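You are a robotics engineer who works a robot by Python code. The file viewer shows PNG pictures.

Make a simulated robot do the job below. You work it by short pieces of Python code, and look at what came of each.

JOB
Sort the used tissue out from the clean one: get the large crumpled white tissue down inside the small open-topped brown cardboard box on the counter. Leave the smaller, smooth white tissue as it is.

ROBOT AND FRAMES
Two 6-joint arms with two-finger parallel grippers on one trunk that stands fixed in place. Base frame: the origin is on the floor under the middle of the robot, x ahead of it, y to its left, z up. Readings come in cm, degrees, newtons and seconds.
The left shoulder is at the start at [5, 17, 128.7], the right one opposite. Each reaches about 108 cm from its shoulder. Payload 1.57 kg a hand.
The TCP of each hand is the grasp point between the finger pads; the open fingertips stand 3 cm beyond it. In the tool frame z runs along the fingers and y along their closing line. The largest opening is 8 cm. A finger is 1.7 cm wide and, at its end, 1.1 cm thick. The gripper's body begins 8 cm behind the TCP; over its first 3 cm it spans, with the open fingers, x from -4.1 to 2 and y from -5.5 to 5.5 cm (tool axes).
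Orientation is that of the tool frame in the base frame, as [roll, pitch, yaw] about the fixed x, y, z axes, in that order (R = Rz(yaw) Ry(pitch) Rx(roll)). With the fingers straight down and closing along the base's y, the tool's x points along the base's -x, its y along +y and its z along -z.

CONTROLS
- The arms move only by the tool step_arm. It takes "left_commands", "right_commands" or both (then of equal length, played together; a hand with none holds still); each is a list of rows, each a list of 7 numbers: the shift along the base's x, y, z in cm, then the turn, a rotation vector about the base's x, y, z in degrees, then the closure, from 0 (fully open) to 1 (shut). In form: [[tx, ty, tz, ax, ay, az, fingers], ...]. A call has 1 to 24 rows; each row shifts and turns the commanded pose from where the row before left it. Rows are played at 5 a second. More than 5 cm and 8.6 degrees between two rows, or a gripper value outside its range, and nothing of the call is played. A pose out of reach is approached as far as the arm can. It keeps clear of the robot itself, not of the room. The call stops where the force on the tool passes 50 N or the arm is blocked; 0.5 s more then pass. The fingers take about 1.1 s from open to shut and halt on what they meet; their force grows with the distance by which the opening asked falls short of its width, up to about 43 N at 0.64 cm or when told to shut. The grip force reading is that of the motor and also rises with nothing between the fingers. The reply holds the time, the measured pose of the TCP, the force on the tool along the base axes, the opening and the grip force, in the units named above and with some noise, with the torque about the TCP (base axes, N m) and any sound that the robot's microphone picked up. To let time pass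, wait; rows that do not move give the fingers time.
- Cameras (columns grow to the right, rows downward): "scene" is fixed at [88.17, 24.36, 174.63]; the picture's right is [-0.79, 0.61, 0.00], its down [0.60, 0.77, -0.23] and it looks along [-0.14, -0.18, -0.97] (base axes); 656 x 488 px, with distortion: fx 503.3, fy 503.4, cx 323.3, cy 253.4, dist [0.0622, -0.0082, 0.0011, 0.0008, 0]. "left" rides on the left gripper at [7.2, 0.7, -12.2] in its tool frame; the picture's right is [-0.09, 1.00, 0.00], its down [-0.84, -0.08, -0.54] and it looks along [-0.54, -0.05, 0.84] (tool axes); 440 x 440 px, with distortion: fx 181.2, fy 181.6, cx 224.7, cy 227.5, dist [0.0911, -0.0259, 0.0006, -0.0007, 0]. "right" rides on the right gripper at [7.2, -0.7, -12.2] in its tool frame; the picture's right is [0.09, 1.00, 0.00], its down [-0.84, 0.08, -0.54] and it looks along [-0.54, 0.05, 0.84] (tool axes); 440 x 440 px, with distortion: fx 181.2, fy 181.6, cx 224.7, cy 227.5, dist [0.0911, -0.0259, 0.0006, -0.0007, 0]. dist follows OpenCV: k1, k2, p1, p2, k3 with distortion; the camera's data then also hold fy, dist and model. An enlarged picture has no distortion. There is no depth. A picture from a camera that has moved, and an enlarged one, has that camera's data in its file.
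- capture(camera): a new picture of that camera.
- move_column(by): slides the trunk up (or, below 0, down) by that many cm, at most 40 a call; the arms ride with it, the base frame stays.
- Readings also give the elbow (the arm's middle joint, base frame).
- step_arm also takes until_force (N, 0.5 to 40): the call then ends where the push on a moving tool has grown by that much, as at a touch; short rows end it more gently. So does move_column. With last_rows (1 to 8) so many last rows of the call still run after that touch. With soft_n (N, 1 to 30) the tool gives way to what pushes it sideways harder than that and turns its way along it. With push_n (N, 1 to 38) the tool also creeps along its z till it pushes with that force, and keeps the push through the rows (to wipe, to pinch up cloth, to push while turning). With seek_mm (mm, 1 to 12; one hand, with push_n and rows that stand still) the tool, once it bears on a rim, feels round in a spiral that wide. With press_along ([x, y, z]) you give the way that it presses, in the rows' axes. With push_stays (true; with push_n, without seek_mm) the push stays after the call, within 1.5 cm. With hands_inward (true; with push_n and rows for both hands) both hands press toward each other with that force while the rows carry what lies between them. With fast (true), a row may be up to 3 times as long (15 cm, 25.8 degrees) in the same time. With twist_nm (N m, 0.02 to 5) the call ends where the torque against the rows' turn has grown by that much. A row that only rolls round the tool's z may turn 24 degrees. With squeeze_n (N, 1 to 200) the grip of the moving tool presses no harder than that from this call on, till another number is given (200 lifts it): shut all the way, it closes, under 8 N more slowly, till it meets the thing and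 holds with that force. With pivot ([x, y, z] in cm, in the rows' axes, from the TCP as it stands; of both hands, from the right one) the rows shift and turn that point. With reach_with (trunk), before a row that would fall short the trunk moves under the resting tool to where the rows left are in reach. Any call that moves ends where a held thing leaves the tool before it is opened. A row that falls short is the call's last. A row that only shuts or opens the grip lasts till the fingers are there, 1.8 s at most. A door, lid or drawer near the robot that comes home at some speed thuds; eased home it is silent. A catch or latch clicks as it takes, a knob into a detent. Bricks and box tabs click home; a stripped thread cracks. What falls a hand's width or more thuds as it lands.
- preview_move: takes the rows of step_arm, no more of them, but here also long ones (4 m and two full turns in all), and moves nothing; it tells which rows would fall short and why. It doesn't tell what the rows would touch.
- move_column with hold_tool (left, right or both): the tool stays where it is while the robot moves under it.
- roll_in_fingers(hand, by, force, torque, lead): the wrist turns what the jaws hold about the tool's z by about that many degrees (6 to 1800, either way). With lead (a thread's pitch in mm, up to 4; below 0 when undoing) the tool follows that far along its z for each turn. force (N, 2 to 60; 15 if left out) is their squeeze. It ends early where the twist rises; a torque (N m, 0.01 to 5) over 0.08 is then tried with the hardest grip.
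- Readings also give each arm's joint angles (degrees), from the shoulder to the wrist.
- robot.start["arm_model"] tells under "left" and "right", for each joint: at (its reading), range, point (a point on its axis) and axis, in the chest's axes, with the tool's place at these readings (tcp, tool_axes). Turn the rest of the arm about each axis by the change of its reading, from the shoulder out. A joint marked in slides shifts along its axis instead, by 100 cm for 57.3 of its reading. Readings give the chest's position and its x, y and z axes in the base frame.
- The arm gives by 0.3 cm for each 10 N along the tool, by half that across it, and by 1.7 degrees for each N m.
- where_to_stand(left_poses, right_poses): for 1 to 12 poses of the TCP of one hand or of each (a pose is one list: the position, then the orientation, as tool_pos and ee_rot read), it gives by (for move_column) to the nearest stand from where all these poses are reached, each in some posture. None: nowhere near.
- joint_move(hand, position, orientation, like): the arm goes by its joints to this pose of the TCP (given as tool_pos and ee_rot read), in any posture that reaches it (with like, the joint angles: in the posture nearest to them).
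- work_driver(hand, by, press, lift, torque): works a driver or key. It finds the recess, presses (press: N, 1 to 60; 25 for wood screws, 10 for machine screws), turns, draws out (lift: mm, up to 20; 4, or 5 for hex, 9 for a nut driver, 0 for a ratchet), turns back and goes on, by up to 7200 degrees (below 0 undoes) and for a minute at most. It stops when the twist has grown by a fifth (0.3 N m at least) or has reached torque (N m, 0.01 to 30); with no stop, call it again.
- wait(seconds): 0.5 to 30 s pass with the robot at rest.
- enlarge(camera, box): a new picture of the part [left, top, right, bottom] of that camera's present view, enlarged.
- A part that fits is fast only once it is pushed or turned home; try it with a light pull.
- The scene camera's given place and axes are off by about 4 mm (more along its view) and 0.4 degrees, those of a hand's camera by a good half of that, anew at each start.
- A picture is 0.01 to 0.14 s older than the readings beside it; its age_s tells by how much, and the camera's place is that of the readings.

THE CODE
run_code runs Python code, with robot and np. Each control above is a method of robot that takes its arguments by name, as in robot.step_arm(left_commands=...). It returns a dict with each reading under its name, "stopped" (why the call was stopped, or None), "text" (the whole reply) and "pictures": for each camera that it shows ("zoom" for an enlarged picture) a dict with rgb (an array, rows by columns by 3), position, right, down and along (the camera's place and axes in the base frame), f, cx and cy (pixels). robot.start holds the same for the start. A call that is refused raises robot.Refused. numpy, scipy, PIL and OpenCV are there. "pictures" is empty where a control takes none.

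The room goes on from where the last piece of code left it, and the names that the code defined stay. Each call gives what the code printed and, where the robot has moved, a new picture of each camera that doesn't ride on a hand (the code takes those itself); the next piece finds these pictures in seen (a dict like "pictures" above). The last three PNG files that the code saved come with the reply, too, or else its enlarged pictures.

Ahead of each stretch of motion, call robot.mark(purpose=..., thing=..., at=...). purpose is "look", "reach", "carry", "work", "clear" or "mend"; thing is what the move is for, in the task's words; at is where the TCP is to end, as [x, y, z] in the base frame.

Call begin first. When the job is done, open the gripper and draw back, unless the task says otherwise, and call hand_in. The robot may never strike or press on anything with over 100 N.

Request:
begin()

```text
The code runs in /workdir/runs/start0.
time: 0.0
left_tool_pos: [79.25, 16.93, 106.41]
left_ee_rot: [-180.0, -0.1, 180.0]
left_contact_force: [0.3, -0.9, -0.4]
left_ft_torque: [0.03, 0.02, -0.01]
left_grip_width: 7.99
left_gripper_force: 0.1
left_joint angles: [0.0, 0.0, 9.0, 10.6, 0.0, -90.0, 0.0]
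left_elbow: [69.36, 17.23, 128.65]
right_tool_pos: [68.21, -18.76, 106.54]
right_ee_rot: [179.9, 0.0, 180.0]
right_contact_force: [0.2, 0.1, -0.5]
right_ft_torque: [-0.01, 0.0, -0.02]
right_grip_width: 7.98
right_gripper_force: 0.0
right_joint angles: [1.6, 0.0, 7.0, 6.2, 0.0, -90.0, -1.6]
right_elbow: [58.32, -18.47, 128.64]
trunk travel left (down, up): [-79.2, 17.8]
chest position: [0.12, 0.1, 128.53]
chest axes: [[1.0, -0.0002, -0.0008], [0.0002, 1.0, 0.0], [0.0008, 0.0, 1.0]]
at 0 s; pictures: scene
```

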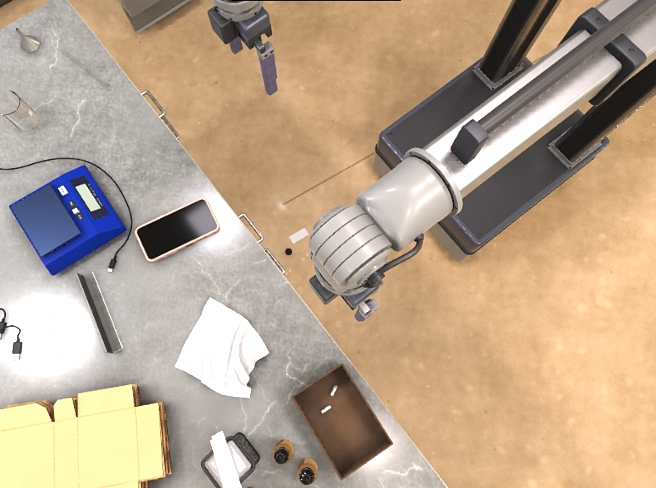

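```python
from PIL import Image
import json
print({k:v for k,v in robot.start.items() if k not in ('pictures','text')})
def save(p,name,scale=1):
    im=Image.fromarray(np.asarray(p['rgb']).astype(np.uint8))
    if scale!=1: im=im.resize((int(im.width*scale),int(im.height*scale)),Image.LANCZOS)
    im.save(name)
r=robot.enlarge(camera='scene',box=[150,270,410,488]); z0=r['pictures']['zoom']; save(z0,'z0.png')
print({k:v for k,v in z0.items() if k!='rgb'})
r=robot.capture(camera='left'); L0=r['pictures']['left']; save(L0,'l0.png',2)
print({k:v for k,v in L0.items() if k!='rgb'})
r=robot.capture(camera='right'); R0=r['pictures']['right']; save(R0,'r0.png',2)
print({k:v for k,v in R0.items() if k!='rgb'})
```

```text
{'stopped': None, 'time': 0.0, 'left_tool_pos': [79.25, 16.93, 106.41], 'left_ee_rot': [-180.0, -0.1, 180.0], 'left_contact_force': [0.3, -0.9, -0.4], 'left_ft_torque': [0.03, 0.02, -0.01], 'left_grip_width': 7.99, 'left_gripper_force': 0.1, 'left_joint angles': [0.0, 0.0, 9.0, 10.6, 0.0, -90.0, 0.0], 'left_elbow': [69.36, 17.23, 128.65], 'right_tool_pos': [68.21, -18.76, 106.54], 'right_ee_rot': [179.9, 0.0, 180.0], 'right_contact_force': [0.2, 0.1, -0.5], 'right_ft_torque': [-0.01, 0.0, -0.02], 'right_grip_width': 7.98, 'right_gripper_force': 0.0, 'right_joint angles': [1.6, 0.0, 7.0, 6.2, 0.0, -90.0, -1.6], 'right_elbow': [58.32, -18.47, 128.64], 'trunk travel left (down, up)': [-79.2, 17.8], 'chest position': [0.12, 0.1, 128.53], 'chest axes': [[1.0, -0.0002, -0.0008], [0.0002, 1.0, 0.0], [0.0008, 0.0, 1.0]], 'arm_model': {'left': {'at': [0.0, 0.0, 8.98, 10.64, 0.0, -90.0, 0.0], 'range': [[-107.0, 107.0], [0.0, 0.0], [0.0, 14.0], [0.0, 14.0], [-164.0, 164.0], [-115.0, 115.0], [-172.0, 172.0]], 'point': [[4.91, 17.0, -10.93], [4.9, 17.0, 0.07], [48.58, 17.0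, 0.11], [69.16, 17.0, 0.12], [69.16, 17.0, 0.12], [79.16, 17.0, 0.13], [79.16, 17.0, -6.37]], 'axis': [[-0.0008, 0.0, 1.0], [0.0, 0.0, 0.0], [1.0, 0.0, 0.0008], [1.0, 0.0, 0.0008], [-1.0, 0.0, -0.0008], [0.0, -1.0, 0.0], [-0.0007, 0.0, 1.0]], 'slides': [False, False, True, True, False, False, False], 'tcp': [79.17, 17.0, -21.87], 'tool_axes': [[-1.0, 0.0, -0.0007], [0.0, 1.0, 0.0], [0.0007, 0.0, -1.0]]}, 'right': {'at': [1.63, 0.0, 7.04, 6.2, -0.03, -89.97, -1.58], 'range': [[-107.0, 107.0], [0.0, 0.0], [0.0, 14.0], [0.0, 14.0], [-164.0, 164.0], [-115.0, 115.0], [-172.0, 172.0]], 'point': [[4.91, -17.0, -10.93], [4.9, -17.0, 0.07], [45.17, -18.14, 0.1], [57.98, -18.5, 0.11], [57.98, -18.5, 0.11], [67.98, -18.79, 0.12], [67.99, -18.79, -6.38]], 'axis': [[0.0008, 0.0, -1.0], [0.0, 0.0, 0.0], [0.9996, -0.0284, 0.0008], [0.9996, -0.0284, 0.0008], [0.9996, -0.0284, 0.0008], [-0.0284, -0.9996, 0.0005], [0.0012, -0.0005, -1.0]], 'slides': [False, False, True, True, False, False, False], 'tcp': [68.01, -18.8, -21.88], 'tool_axes': [[-1.0, 0.0007, -0.0012], [0.0007, 1.0, -0.0005], [0.0012, -0.0005, -1.0]]}}}
{'position': array([ 88.17,  24.36, 174.63]), 'right': array([-0.7891,  0.6143,  0.    ]), 'down': array([ 0.5975,  0.7676, -0.232 ]), 'along': array([-0.1425, -0.1831, -0.9727]), 'f': 1145.4, 'cx': 425.4, 'cy': -37.5, 'age_s': 0.03}
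{'position': array([ 72.13,  17.58, 118.67]), 'right': array([9.160e-02, 9.958e-01, 4.000e-04]), 'down': array([ 0.8379, -0.0773,  0.5403]), 'along': array([ 0.5381, -0.0492, -0.8414]), 'f': 181.2, 'cx': 224.7, 'cy': 227.5, 'fy': 181.6, 'dist': array([ 0.0911, -0.0259,  0.0006, -0.0007,  0.    ]), 'model': 'radial', 'age_s': 0.027}
{'position': array([ 60.93, -19.59, 118.63]), 'right': array([-8.980e-02,  9.959e-01,  2.000e-04]), 'down': array([0.8374, 0.0755, 0.5414]), 'along': array([ 0.5392,  0.0487, -0.8408]), 'f': 181.2, 'cx': 224.7, 'cy': 227.5, 'fy': 181.6, 'dist': array([ 0.0911, -0.0259,  0.0006, -0.0007,  0.    ]), 'model': 'radial', 'age_s': 0.046}
at 0 s; pictures: z0.png, l0.png, r0.png
```

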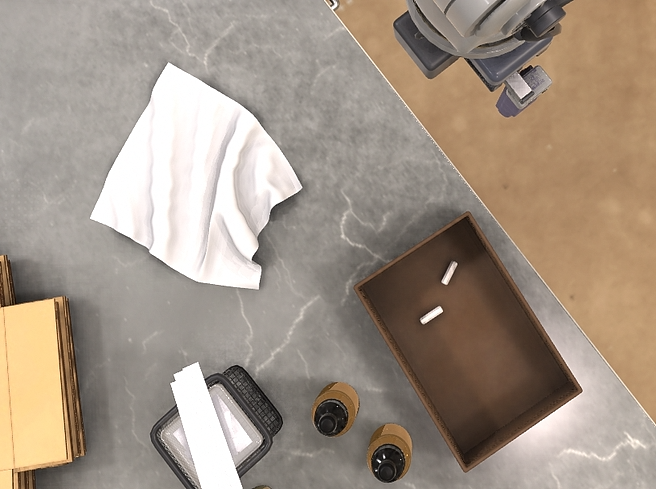

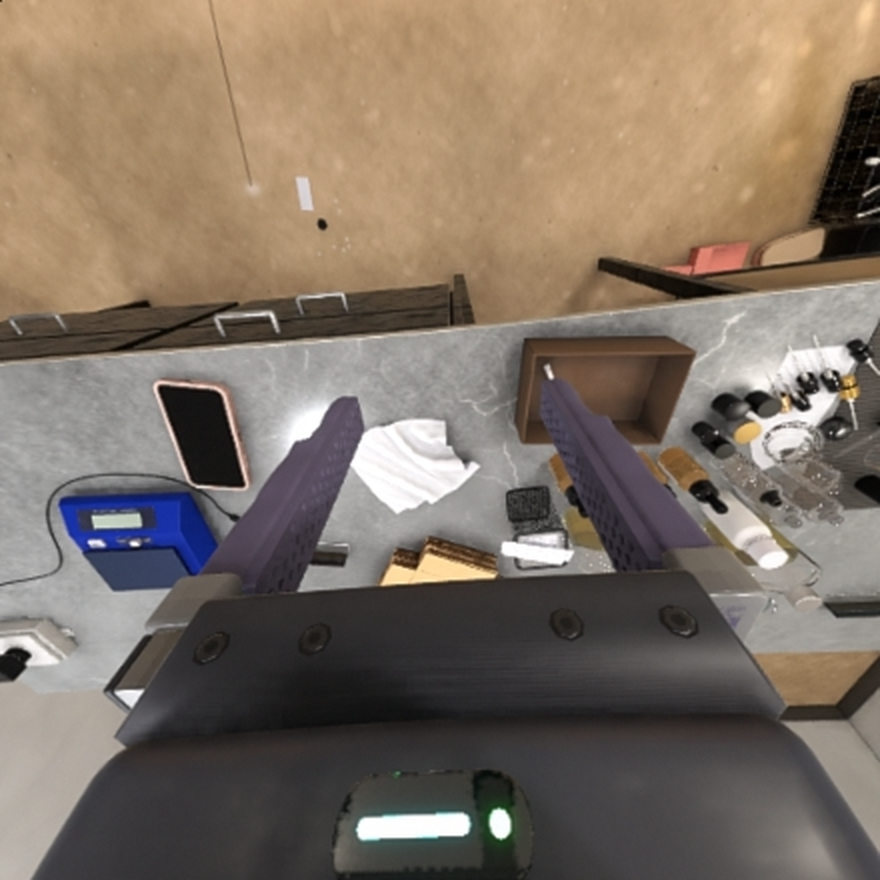

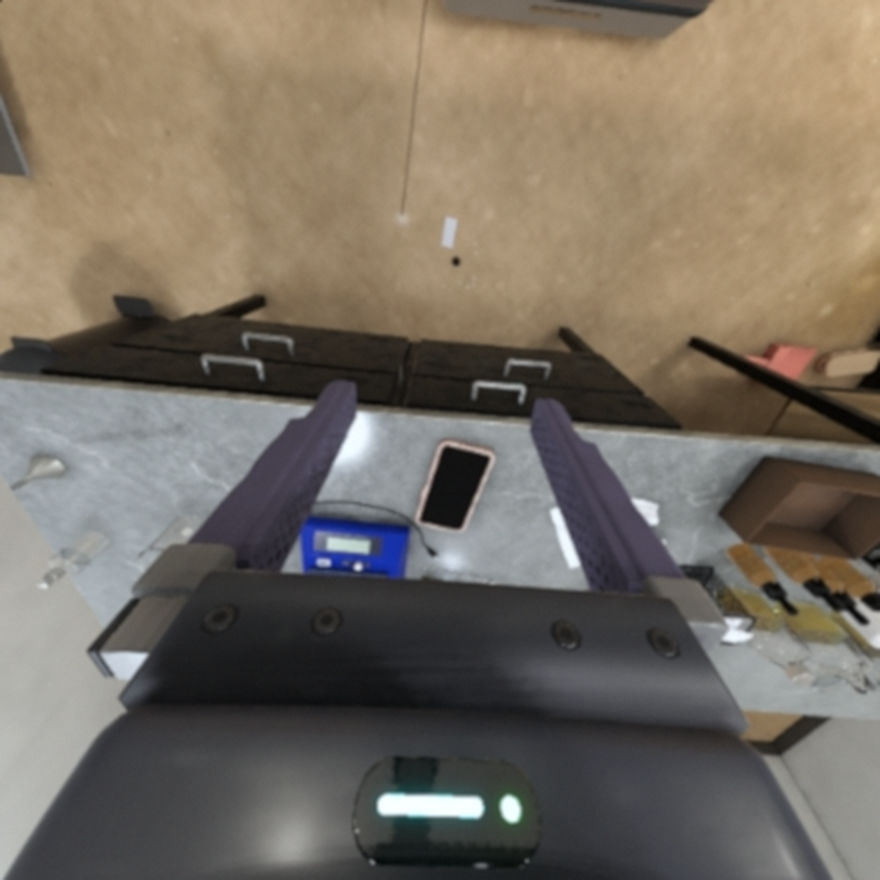

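```python
import cv2
r=robot.enlarge(camera='left',box=[160,185,300,305]); zl1=r['pictures']['zoom']; save(zl1,'zl1.png',2)
r=robot.enlarge(camera='left',box=[245,150,365,270]); zl2=r['pictures']['zoom']; save(zl2,'zl2.png',2)
r=robot.enlarge(camera='scene',box=[165,285,285,405]); zs1=r['pictures']['zoom']; save(zs1,'zs1.png',1.5)
for z in (zl1,zl2,zs1): print(z['rgb'].shape,{k:v for k,v in z.items() if k!='rgb'})
```

```text
(440, 440, 3) {'position': array([ 72.13,  17.58, 118.67]), 'right': array([9.160e-02, 9.958e-01, 4.000e-04]), 'down': array([ 0.8379, -0.0773,  0.5403]), 'along': array([ 0.5381, -0.0492, -0.8414]), 'f': 576.9, 'cx': 203.5, 'cy': 165.9, 'age_s': 0.027}
(440, 440, 3) {'position': array([ 72.13,  17.58, 118.67]), 'right': array([9.160e-02, 9.958e-01, 4.000e-04]), 'down': array([ 0.8379, -0.0773,  0.5403]), 'along': array([ 0.5381, -0.0492, -0.8414]), 'f': 673.9, 'cx': -67.9, 'cy': 283.0, 'age_s': 0.027}
(489, 656, 3) {'position': array([ 88.17,  24.36, 174.63]), 'right': array([-0.7891,  0.6143,  0.    ]), 'down': array([ 0.5975,  0.7676, -0.232 ]), 'along': array([-0.1425, -0.1831, -0.9727]), 'f': 2064.2, 'cx': 728.9, 'cy': -128.8, 'age_s': 0.03}
at 0 s; pictures: zl1.png, zl2.png, zs1.png
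```

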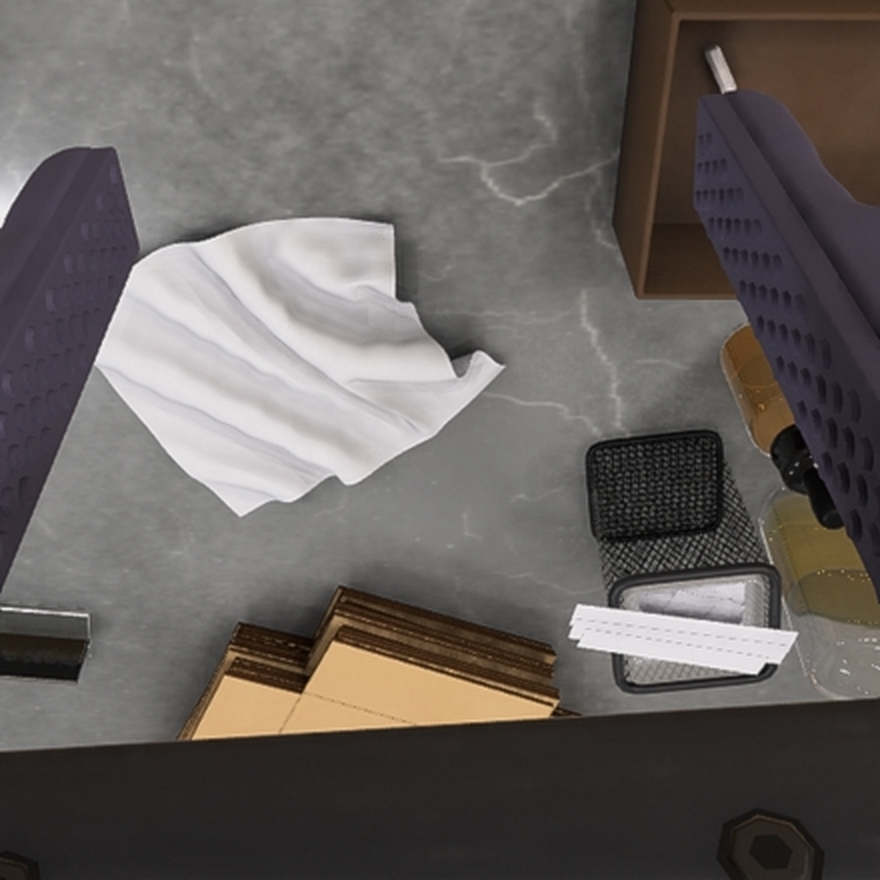

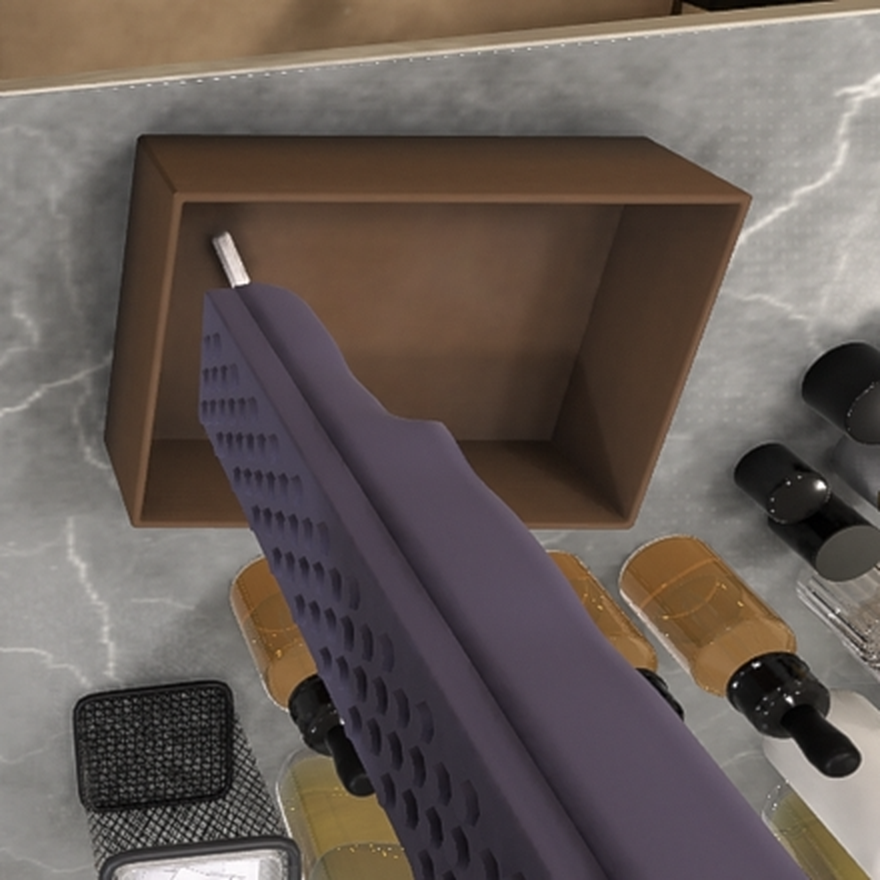

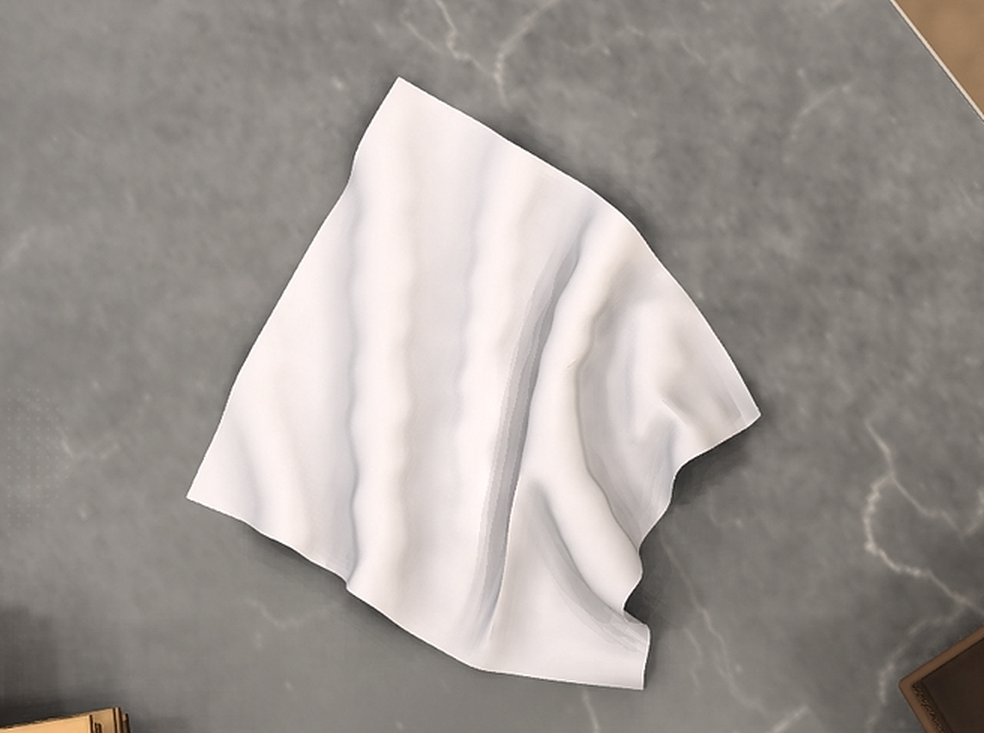

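```python
def ray(p,u,v,s=1):
    # pixel in scaled-up picture
    u=(u+0.5)/s-0.5; v=(v+0.5)/s-0.5
    if 'dist' in p and p.get('dist') is not None:
        K=np.array([[p['f'],0,p['cx']],[0,p.get('fy',p['f']),p['cy']],[0,0,1]])
        x,y=cv2.undistortPoints(np.array([[[u,v]]],float),K,np.array(p['dist'],float))[0,0]
    else:
        x=(u-p['cx'])/p['f']; y=(v-p['cy'])/p['f']
    d=np.array(p['along'])+x*np.array(p['right'])+y*np.array(p['down'])
    return np.array(p['position'],float),d/np.linalg.norm(d)
def tri(*rs):
    A=np.zeros((3,3));b=np.zeros(3)
    for o,d in rs:
        M=np.eye(3)-np.outer(d,d);A+=M;b+=M@o
    X=np.linalg.solve(A,b)
    return X.round(2),[round(float(np.linalg.norm(np.cross(X-o,d))),2) for o,d in rs]
def onz(r,z):
    o,d=r; return (o+d*(z-o[2])/d[2]).round(2)
print('tissue far corner',tri(ray(zs1,187,497,1.5),ray(zl1,241,516,2)))
print('tissue near-left corner',tri(ray(zs1,760,414,1.5),ray(zl1,393,225,2)))
print('tissue left corner',tri(ray(zs1,643,688,1.5),ray(zl1,505,367,2)))
print('box rim near right',tri(ray(z0,470,211),ray(zl2,175,194,2)))
print('box rim near left',tri(ray(z0,582,391),ray(zl2,752,196,2)))
print('box rim far left',tri(ray(z0,466,472),ray(zl2,633,528,2)))
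print('box rim far right',tri(ray(z0,354,288),ray(zl2,133,526,2)))
print('vein',tri(ray(zs1,871,548,1.5),ray(zl1,520,202,2)))
r=robot.enlarge(camera='left',box=[330,140,440,250]); zl3=r['pictures']['zoom']; save(zl3,'zl3.png',2)
r=robot.enlarge(camera='left',box=[240,210,440,410]); zl4=r['pictures']['zoom']; save(zl4,'zl4.png',2)
r=robot.enlarge(camera='right',box=[0,170,160,330]); zr1=r['pictures']['zoom']; save(zr1,'zr1.png',2)
```

```text
tissue far corner (array([109.59,   5.86,  75.69]), [0.04, 0.04])
tissue near-left corner (array([93.92, 14.91, 76.37]), [0.08, 0.08])
tissue left corner (array([101.69,  19.24,  75.97]), [0.02, 0.02])
box rim near right (array([84.23, 25.02, 82.08]), [0.0, 0.0])
box rim near left (array([85.8 , 40.83, 81.98]), [0.03, 0.03])
box rim far left (array([96.38, 39.87, 82.  ]), [0.0, 0.0])
box rim far right (array([95.01, 24.08, 81.75]), [0.01, 0.01])
vein (array([93.66, 20.22, 75.75]), [0.05, 0.05])
at 0 s; pictures: zl3.png, zl4.png, zr1.png
```

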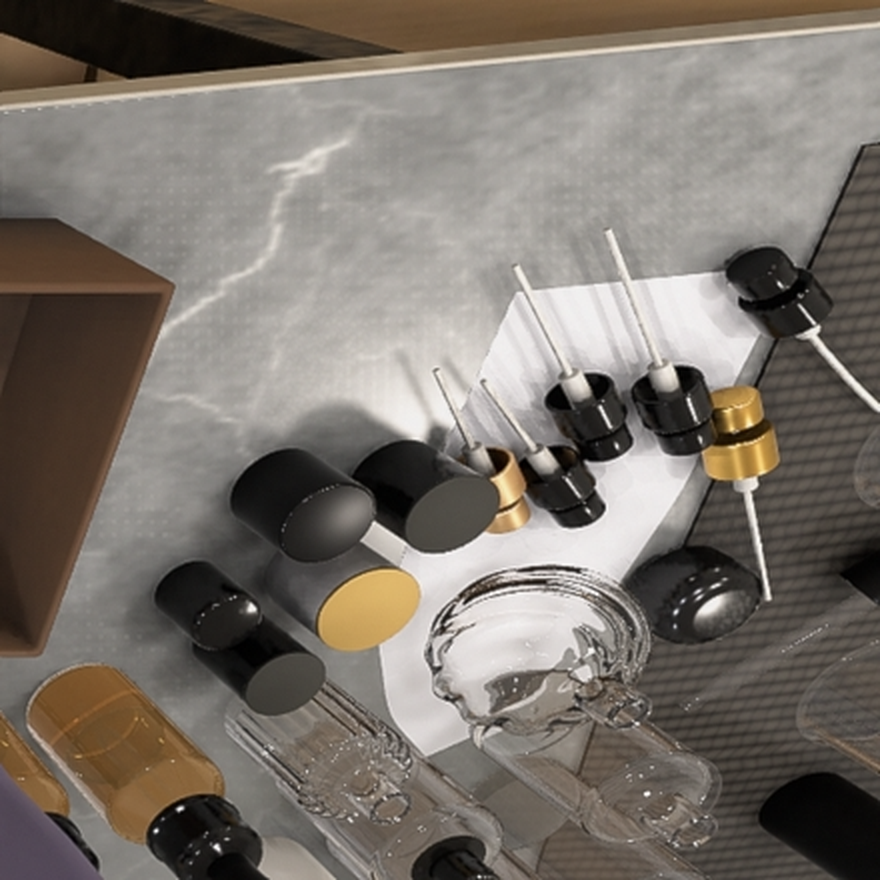

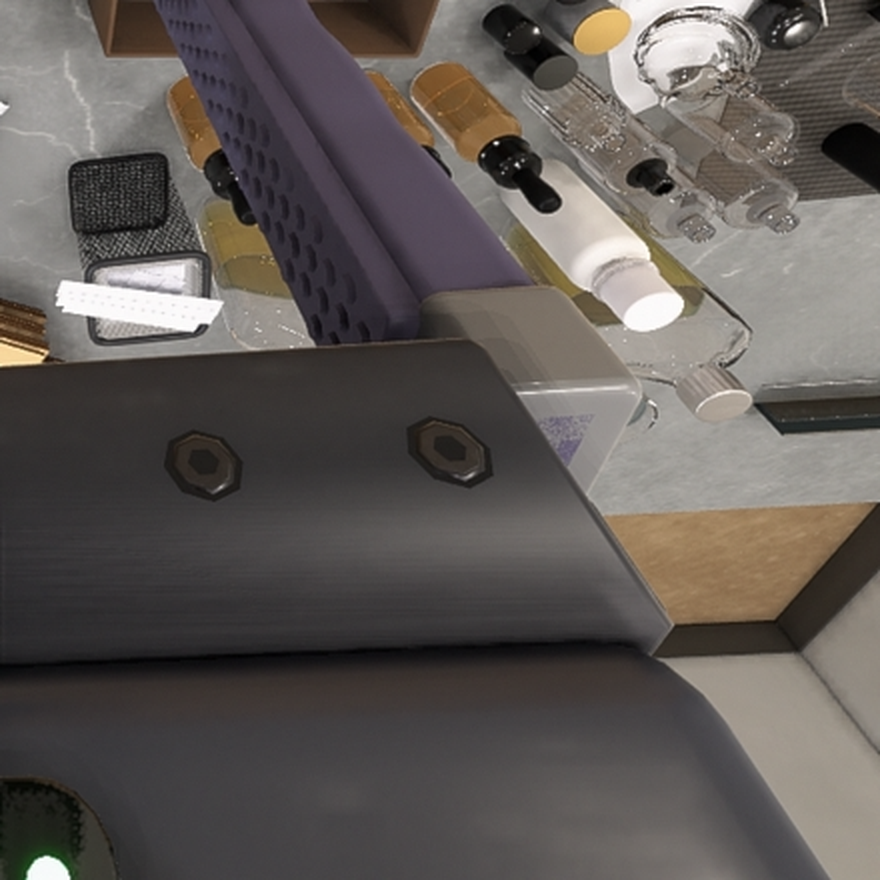

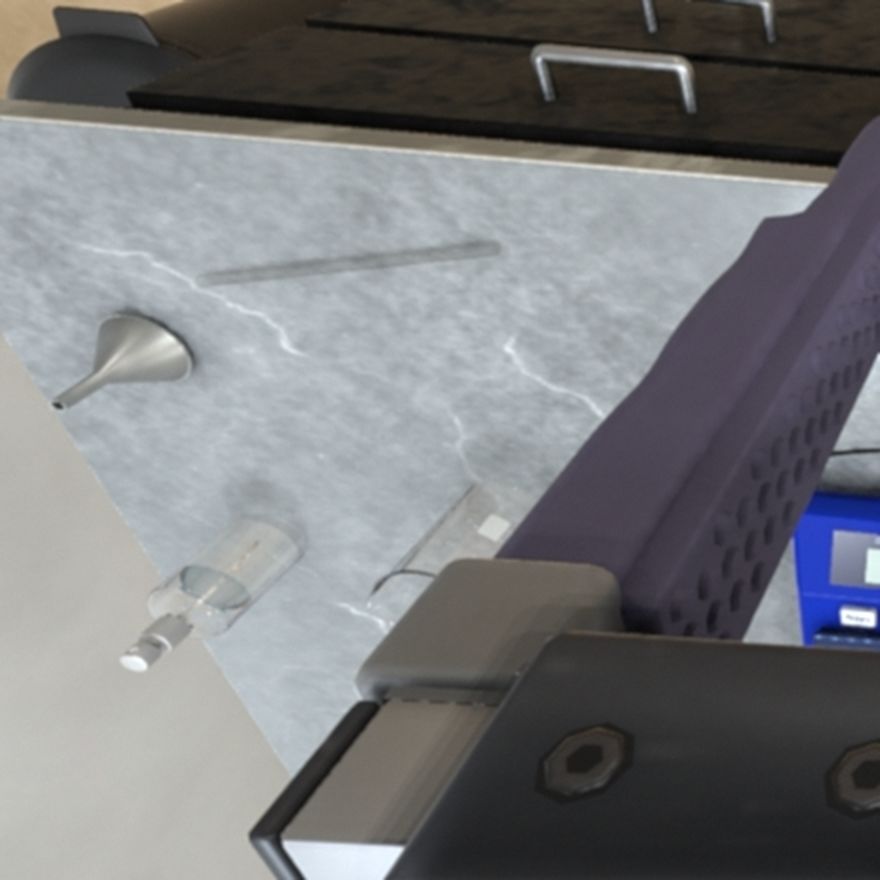

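```python
from scipy.spatial.transform import Rotation as Rot
def proj(p,X):
    X=np.atleast_2d(X)-np.array(p['position'])
    x=X@np.array(p['right']);y=X@np.array(p['down']);z=X@np.array(p['along'])
    x=x/z;y=y/z
    if p.get('dist') is not None:
        k1,k2,p1,p2,k3=p['dist'];r2=x*x+y*y;g=1+k1*r2+k2*r2**2
        x,y=x*g+2*p1*x*y+p2*(r2+2*x*x),y*g+p1*(r2+2*y*y)+2*p2*x*y
    return np.stack([p['f']*x+p['cx'],p.get('fy',p['f'])*y+p['cy']],-1)
def ortho(p,x0,x1,y0,y1,z,s=35,grid=2):
    # x up, y left
    xs=np.arange(x1,x0,-1/s);ys=np.arange(y1,y0,-1/s)
    X,Y=np.meshgrid(xs,ys,indexing='ij')
    uv=proj(p,np.stack([X.ravel(),Y.ravel(),np.full(X.size,z)],-1)).reshape(X.shape+(2,)).astype(np.float32)
    im=cv2.remap(np.asarray(p['rgb']).astype(np.uint8),uv[...,0],uv[...,1],cv2.INTER_CUBIC)
    for x in range(int(np.ceil(x0)),int(x1)+1):
        if x%grid==0:
            r_=int((x1-x)*s);cv2.putText(im,str(x),(2,r_+4),0,0.45,(255,255,0),1)
            for y in range(int(np.ceil(y0)),int(y1)+1):
                if y%grid==0: cv2.circle(im,(int((y1-y)*s),r_),2,(255,0,0),-1)
    for y in range(int(np.ceil(y0)),int(y1)+1):
        if y%grid==0: cv2.putText(im,str(y),(int((y1-y)*s)-8,14),0,0.45,(255,255,0),1)
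    return im
Image.fromarray(ortho(zs1,90,112,-2,22,76.3)).save('o1.png')
Image.fromarray(ortho(zl1,90,112,-2,22,76.3)).save('o2.png')
print('right corner',onz(ray(zs1,398,77,1.5),75.8))
print('fork',tri(ray(zs1,535,478,1.5),ray(zl1,347,380,2)))
print('notch',tri(ray(zs1,625,606,1.5),ray(zl1,455,376,2)))
print('notch2',tri(ray(zs1,680,465,1.5),ray(zl1,413,303,2)))
print('far edge ridge',tri(ray(zs1,348,584,1.5),ray(zl1,291,501,2)))
print('far edge ridge2',tri(ray(zs1,480,667,1.5),ray(zl1,349,484,2)))
R0m=np.diag([-1.,1,-1])
def ori(yaw,tilt,side=0):
    # tilt: fingers lean out along the yawed x axis
    return Rot.from_euler('z',yaw,degrees=True).as_matrix()@Rot.from_euler('x',side,degrees=True).as_matrix()@Rot.from_euler('y',-tilt,degrees=True).as_matrix()@R0m
def rpy(M): return Rot.from_matrix(M).as_euler('xyz',degrees=True).round(2).tolist()
for yaw,t in [(0,15),(0,20),(0,25),(20,20),(20,25),(35,20),(35,25),(35,30)]:
    M=ori(yaw,t); tip=np.array([100.5,10.5,75.7]); tcp=tip-3*M[:,2]
    try:
        w=robot.where_to_stand(left_poses=[list(tcp)+rpy(M)])
        print(yaw,t,tcp.round(1),w['text'] if isinstance(w,dict) else w)
    except Exception as e: print(yaw,t,e)
```

```text
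right corner [96.82 -0.94 75.8 ]
fork (array([100.4 ,  12.33,  77.91]), [0.04, 0.04])
notch (array([100.42,  17.05,  78.18]), [0.02, 0.02])
notch2 (array([96.59, 15.16, 78.34]), [0.42, 0.42])
far edge ridge (array([106.47,  10.28,  78.5 ]), [1.17, 1.17])
far edge ridge2 (array([104.43,  14.04,  80.05]), [1.96, 1.96])
0 15 [99.7 10.5 78.6] by: None
0 20 [99.5 10.5 78.5] by: None
0 25 [99.2 10.5 78.4] by: None
20 20 [99.5 10.1 78.5] by: None
20 25 [99.3 10.1 78.4] by: None
35 20 [99.7  9.9 78.5] by: None
35 25 [99.5  9.8 78.4] by: None
35 30 [99.3  9.6 78.3] by: None
at 0 s; pictures: scene, o1.png, o2.png
```

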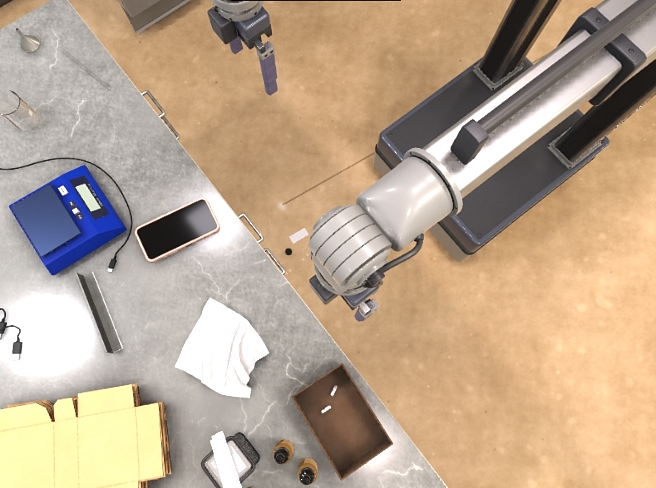

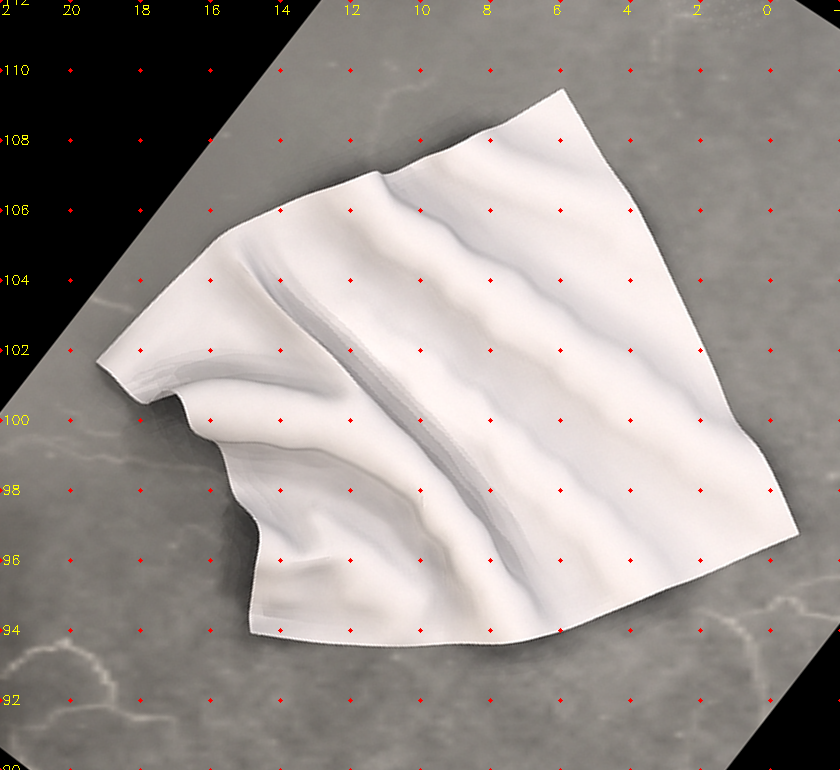

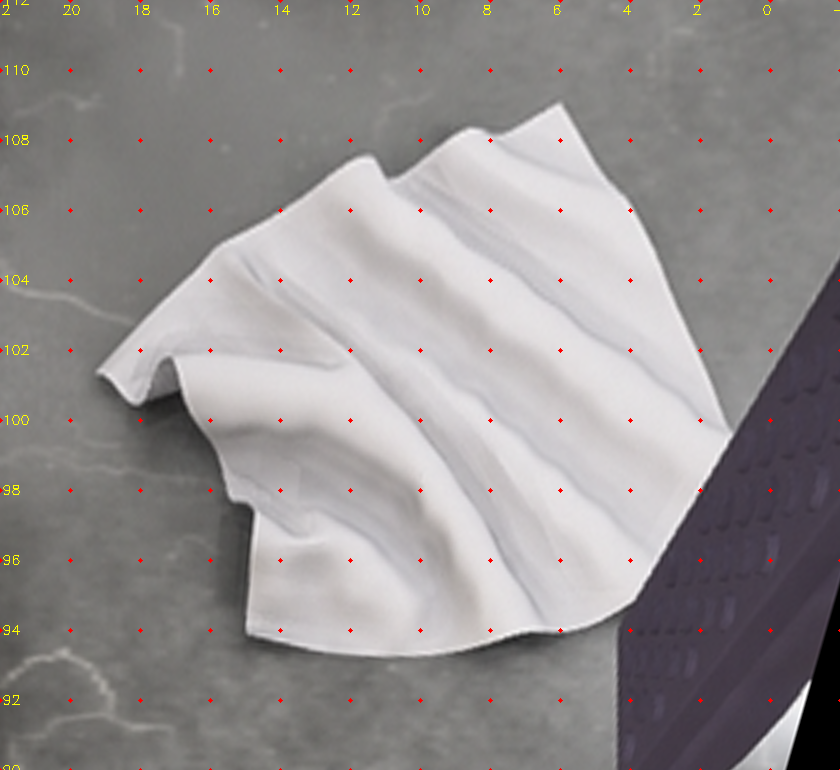

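```python
def wts(tcp,M):
    w=robot.where_to_stand(left_poses=[[float(a) for a in tcp]+rpy(M)]); return w['text']
print(wts([85,17,80],ori(0,0)),wts([90,17,80],ori(0,0)),wts([92,17,80],ori(0,0)),wts([93.5,17,80],ori(0,0)))
for yaw in (0,20,40):
  for t in (20,25,30,35,40,45,50):
    M=ori(yaw,t); tip=np.array([100.3,9.7,75.7]); tcp=tip-3*M[:,2]
    wrist=tcp-22*M[:,2]
    print(yaw,t,tcp.round(1),'wrist r',np.hypot(wrist[0]-5,wrist[1]-17).round(1),wts(tcp,M))
print('box')
for yaw in (0,40,85):
  for t in (0,15,25):
    M=ori(yaw,t); tip=np.array([90.3,32.4,78]); tcp=tip-3*M[:,2]
    print(yaw,t,wts(tcp,M))
```

```text
by: None by: None by: None by: None
0 20 [99.3  9.7 78.5] wrist r 87.1 by: None
0 25 [99.   9.7 78.4] wrist r 85.0 by: None
0 30 [98.8  9.7 78.3] wrist r 83.1 by: None
0 35 [98.6  9.7 78.2] wrist r 81.3 by: None
0 40 [98.4  9.7 78. ] wrist r 79.6 by: None
0 45 [98.2  9.7 77.8] wrist r 78.0 by: None
0 50 [98.   9.7 77.6] wrist r 76.5 by: None
20 20 [99.3  9.3 78.5] wrist r 87.9 by: None
20 25 [99.1  9.3 78.4] wrist r 86.1 by: None
20 30 [98.9  9.2 78.3] wrist r 84.4 by: None
20 35 [98.7  9.1 78.2] wrist r 82.7 by: None
20 40 [98.5  9.  78. ] wrist r 81.2 by: None
20 45 [98.3  9.  77.8] wrist r 79.8 by: None
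20 50 [98.1  8.9 77.6] wrist r 78.5 by: None
40 20 [99.5  9.  78.5] wrist r 89.7 by: None
40 25 [99.3  8.9 78.4] wrist r 88.3 by: None
40 30 [99.2  8.7 78.3] wrist r 87.1 by: None
40 35 [99.   8.6 78.2] wrist r 85.9 by: None
40 40 [98.8  8.5 78. ] wrist r 84.8 by: None
40 45 [98.7  8.3 77.8] wrist r 83.9 by: None
40 50 [98.5  8.2 77.6] wrist r 83.0 by: None
box
0 0 by: None
0 15 by: None
0 25 by: None
40 0 by: None
40 15 by: None
40 25 by: None
85 0 by: None
85 15 by: None
85 25 by: None
at 0 s; pictures: scene
```

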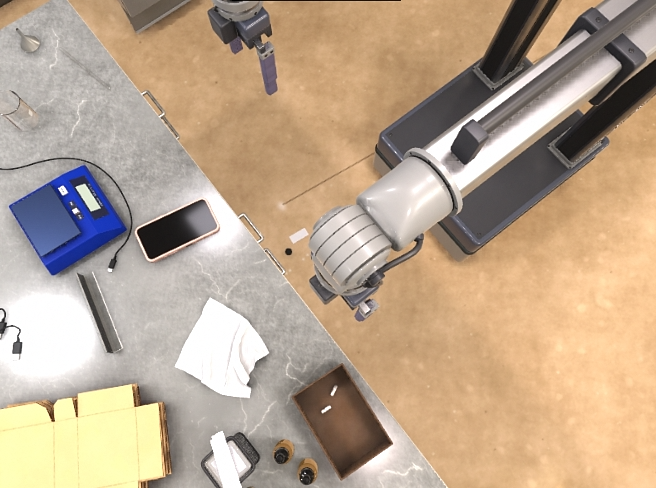

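```python
def pv(rows):
    try:
        r=robot.preview_move(left_commands=rows); return r['text']
    except Exception as e: return 'ERR '+str(e)
print(pv([[0,0,-3,0,0,0,0]]))
print(pv([[0,0,-10,0,0,0,0]]))
print(pv([[0,0,-26,0,0,0,0]]))
print(pv([[12,0,0,0,0,0,0]]))
print(pv([[14,0,0,0,0,0,0]]))
print(pv([[16,0,0,0,0,0,0]]))
print(pv([[20,-8,2,0,-25,0,0]]))
print(pv([[20,-8,-28,0,-25,0,0]]))
print(wts([79.25,16.93,106.41],ori(0,0)),wts([79.25,16.93,100],ori(0,0)),wts([79.25,16.93,90],ori(0,0)), rpy(ori(0,0)))
```

```text
left hand would fall short: row 1 (row 1: the arm can't take that pose from this posture; short by 3.0 cm and 0.0 degrees; no clear posture reaches the last pose from here; with reach_with the robot looks for a place from which the rows are in reach)
left hand would fall short: row 1 (row 1: the arm can't take that pose from this posture; short by 9.9 cm and 0.0 degrees; the last pose is in reach with the trunk moved by -10.0 cm; with reach_with the robot looks for a place from which the rows are in reach)
left hand would fall short: row 1 (row 1: the arm can't take that pose from this posture; short by 25.9 cm and 0.0 degrees; no clear posture reaches the last pose from here; with reach_with the robot looks for a place from which the rows are in reach)
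every row is in reach
left hand would fall short: row 1 (row 1: joint 2, 3 at its end (1 is at the shoulder); short by 1.0 cm and 0.0 degrees; no clear posture reaches the last pose from here; with reach_with the robot looks for a place from which the rows are in reach)
left hand would fall short: row 1 (row 1: joint 2, 3 at its end (1 is at the shoulder); short by 3.0 cm and 0.0 degrees; no clear posture reaches the last pose from here; with reach_with the robot looks for a place from which the rows are in reach)
left hand would fall short: row 1 (row 1: the arm can't take that pose from this posture; short by 19.5 cm and 22.0 degrees; another posture of the arm reaches the last pose; with reach_with the robot looks for a place from which the rows are in reach)
left hand would fall short: row 1 (row 1: the arm can't take that pose from this posture; short by 35.2 cm and 25.0 degrees; the last pose is in reach with the trunk moved by -30.0 cm; with reach_with the robot looks for a place from which the rows are in reach)
by: None by: None by: None [180.0, 0.0, 180.0]
at 0 s; pictures: scene
```

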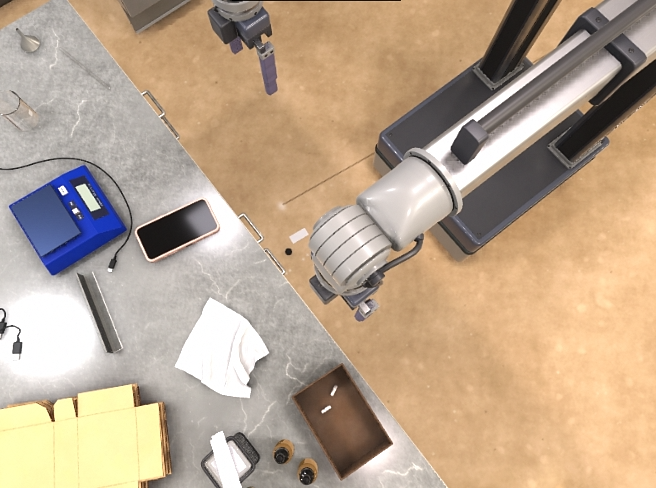

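```python
from scipy.spatial.transform import Slerp
def path(tcp0,M0,xy1,M1,n,g0=0,g1=0):
    W0=np.array(tcp0,float)-22*M0[:,2]
    W1=np.array([xy1[0],xy1[1],0.])-22*M1[:,2]; W1[2]=W0[2]
    sl=Slerp([0,1],Rot.from_matrix([M0,M1]))
    rows=[];P=np.array(tcp0,float);M=M0
    for i in range(1,n+1):
        s=0.5-0.5*np.cos(np.pi*i/n); s=0.75*s+0.25*i/n
        Mi=sl(s).as_matrix();Pi=W0+(W1-W0)*s+22*Mi[:,2]
        rv=Rot.from_matrix(Mi@M.T).as_rotvec(degrees=True)
        rows.append([float(a) for a in list(Pi-P)+list(rv)+[g0+(g1-g0)*i/n]]);P=Pi;M=Mi
    return rows,P
tcp0=np.array([79.25,16.93,106.41]);M0=ori(0,0)
Mg=ori(35,33)
rows1,Pg=path(tcp0,M0,[99.8,9.2],Mg,10)
print(np.round(rows1,2),Pg)
print(pv(rows1))
for yaw,t in [(85,0),(85,15),(85,30),(70,15),(60,20)]:
    rows2,Pb=path(Pg,Mg,[90.3,32.4],ori(yaw,t),12)
    print(yaw,t,Pb.round(2),pv(rows1+rows2))
```

```text
[[ 1.   -0.46  0.01  0.44 -1.39  1.47  0.  ]
 [ 1.78 -0.79  0.05  0.79 -2.5   2.66  0.  ]
 [ 2.43 -1.03  0.14  1.09 -3.45  3.67  0.  ]
 [ 2.85 -1.13  0.28  1.31 -4.14  4.41  0.  ]
 [ 2.99 -1.12  0.45  1.42 -4.5   4.79  0.  ]
 [ 2.87 -1.01  0.58  1.42 -4.5   4.79  0.  ]
 [ 2.51 -0.85  0.65  1.31 -4.14  4.41  0.  ]
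 [ 1.99 -0.66  0.62  1.09 -3.45  3.67  0.  ]
 [ 1.38 -0.45  0.49  0.79 -2.5   2.66  0.  ]
 [ 0.74 -0.24  0.28  0.44 -1.39  1.47  0.  ]] [ 99.8          9.2        109.95924751]
every row is in reach
85 0 [ 90.3   32.4  106.41] every row is in reach
85 15 [ 90.3   32.4  107.16] every row is in reach
85 30 [ 90.3   32.4  109.36] every row is in reach
70 15 [ 90.3   32.4  107.16] every row is in reach
60 20 [ 90.3   32.4  107.74] every row is in reach
at 0 s; pictures: scene
```

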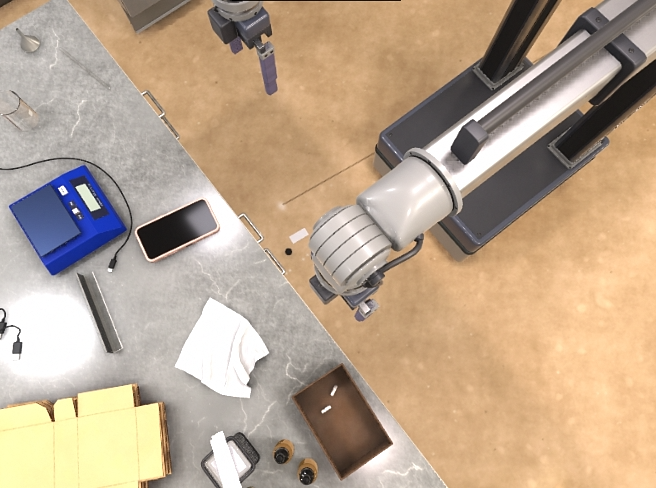

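```python
print('counter edge',onz(ray(z0,420,127),75.7),onz(ray(z0,640,421),75.7), onz(ray(R0,400,410,2),75.7))
def show(r):
    print({k:r[k] for k in ('stopped','time','left_tool_pos','left_ee_rot','left_contact_force','left_grip_width','left_gripper_force','left_joint angles','right_tool_pos','right_contact_force','chest position') if k in r})
robot.mark(purpose='reach',thing='large crumpled white tissue',at=[99.8,9.2,78.7])
r=robot.step_arm(left_commands=rows1); show(r)
if r['stopped'] is None:
    r=robot.move_column(by=-(r['left_tool_pos'][2]-82.5)); show(r); print(r['text'])
L1=robot.capture(camera='left')['pictures']['left']; save(L1,'l1.png',2)
z1=robot.enlarge(camera='scene',box=[150,230,410,448])['pictures']['zoom']; save(z1,'z1.png',1.3)
```

```text
counter edge [82.96 16.91 75.7 ] [83.42 46.57 75.7 ] [ 82.05 -24.19  75.7 ]
{'stopped': None, 'time': 3.0, 'left_tool_pos': [99.75, 9.35, 110.06], 'left_ee_rot': [180.0, 32.9, -145.0], 'left_contact_force': [-0.6, 0.2, 0.5], 'left_grip_width': 7.99, 'left_gripper_force': 0.1, 'left_joint angles': [-9.7, 0.0, 12.8, 13.6, -24.5, -67.2, 49.8], 'right_tool_pos': [68.24, -18.78, 106.53], 'right_contact_force': [-0.3, 0.0, -0.2], 'chest position': [0.14, 0.07, 128.53]}
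{'stopped': None, 'time': 6.5, 'left_tool_pos': [99.75, 9.32, 82.51], 'left_ee_rot': [179.8, 33.2, -145.2], 'left_contact_force': [0.4, 0.2, 0.7], 'left_grip_width': 7.99, 'left_gripper_force': 0.0, 'left_joint angles': [-9.8, 0.0, 12.9, 13.5, -24.8, -67.2, 49.8], 'right_tool_pos': [68.2, -18.77, 78.95], 'right_contact_force': [0.9, 0.2, 0.0], 'chest position': [0.25, -0.07, 101.01]}
time: 6.5
left_tool_pos: [99.75, 9.32, 82.51]
left_ee_rot: [179.8, 33.2, -145.2]
left_contact_force: [0.4, 0.2, 0.7]
left_ft_torque: [0.0, -0.02, -0.01]
left_grip_width: 7.99
left_gripper_force: 0.0
left_joint angles: [-9.8, 0.0, 12.9, 13.5, -24.8, -67.2, 49.8]
left_elbow: [80.12, 4.14, 101.2]
right_tool_pos: [68.2, -18.77, 78.95]
right_ee_rot: [179.9, -0.1, 180.0]
right_contact_force: [0.9, 0.2, 0.0]
right_ft_torque: [0.0, -0.02, 0.02]
right_grip_width: 7.98
right_gripper_force: 0.0
right_joint angles: [1.6, 0.0, 7.1, 6.2, 0.0, -90.0, -1.6]
right_elbow: [57.97, -18.56, 101.31]
trunk travel left (down, up): [-51.6, 45.4]
chest position: [0.25, -0.07, 101.01]
chest axes: [[1.0, 0.0, -0.001], [0.0, 1.0, 0.0002], [0.001, -0.0002, 1.0]]
at 7 s; pictures: scene, l1.png, z1.png
```

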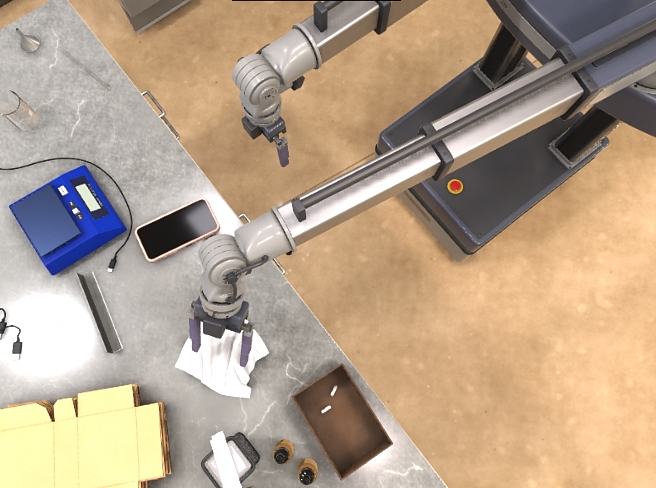

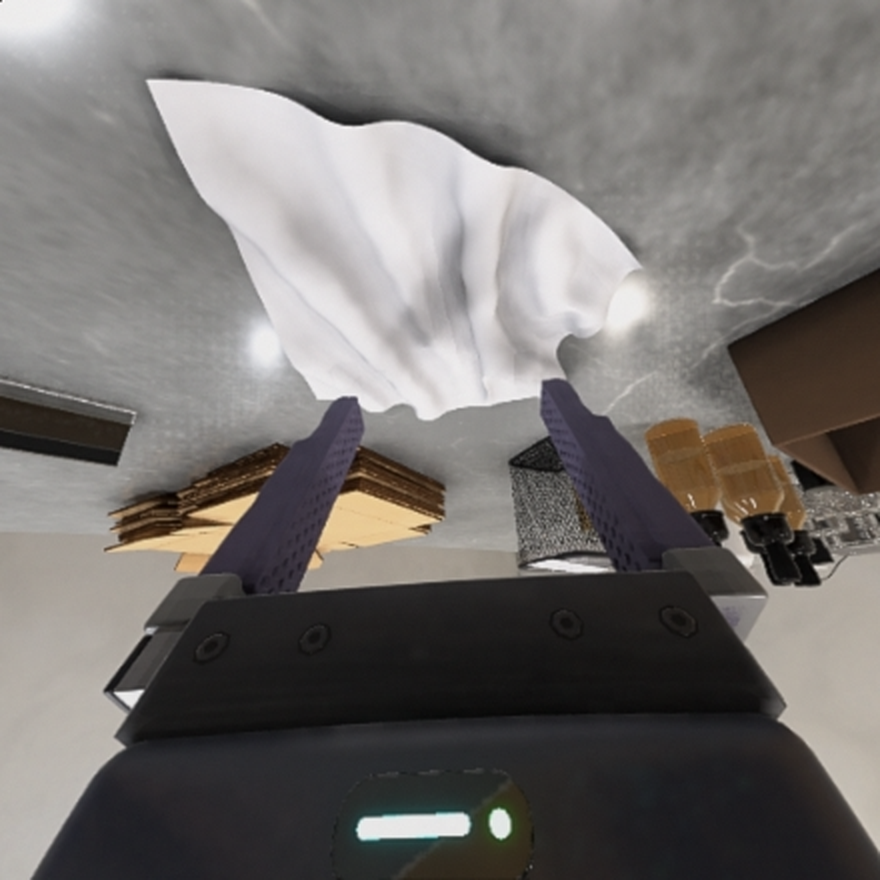

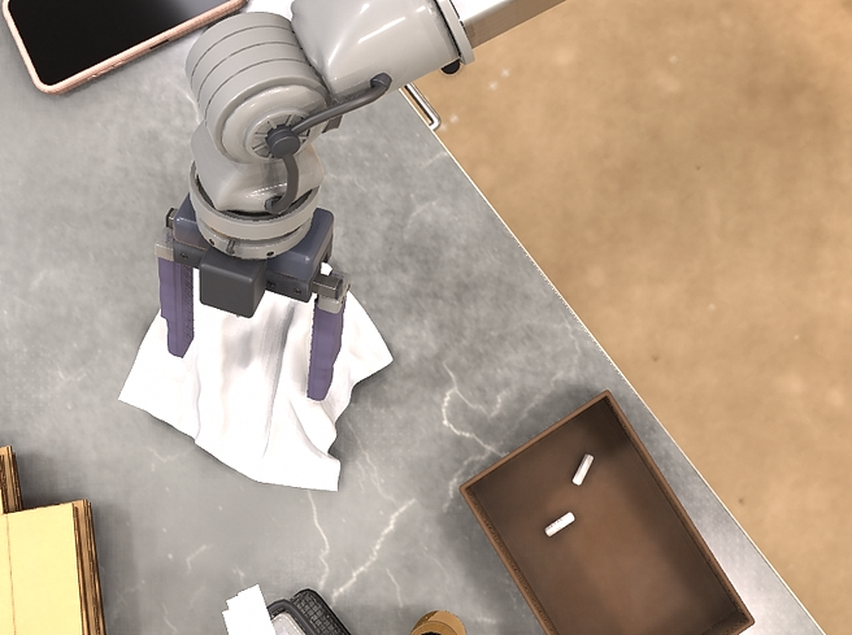

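```python
print('right corner',tri(ray(zs1,398,77,1.5),ray(L1,147,80,2)))
print('vein',tri(ray(zs1,871,548,1.5),ray(L1,716,301,2)),tri(ray(zl1,520,202,2),ray(L1,716,301,2)))
print('near-left',tri(ray(zs1,760,414,1.5),ray(L1,641,268,2)))
r=robot.move_column(by=-4.3,until_force=3); show(r)
L2=robot.capture(camera='left')['pictures']['left']; save(L2,'l2.png',2)
z2=robot.enlarge(camera='scene',box=[165,275,295,405])['pictures']['zoom']; save(z2,'z2.png',1.3)
```

```text
right corner (array([96.83, -0.91, 75.67]), [0.06, 0.06])
vein (array([93.63, 20.18, 75.68]), [0.05, 0.05]) (array([93.65, 20.27, 75.64]), [0.05, 0.05])
near-left (array([93.88, 14.83, 76.25]), [0.05, 0.05])
{'stopped': 'the force on the tool changed by as much as was asked; the commanded pose is now the measured one', 'time': 9.4, 'left_tool_pos': [99.83, 9.29, 79.06], 'left_ee_rot': [179.9, 33.1, -145.1], 'left_contact_force': [1.5, 0.5, 2.0], 'left_grip_width': 7.99, 'left_gripper_force': 0.0, 'left_joint angles': [-9.7, 0.0, 12.9, 13.5, -24.7, -67.2, 49.8], 'right_tool_pos': [68.1, -18.72, 75.51], 'right_contact_force': [0.1, -0.2, 0.2], 'chest position': [0.11, -0.08, 97.52]}
at 9 s; pictures: scene, l2.png, z2.png
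```

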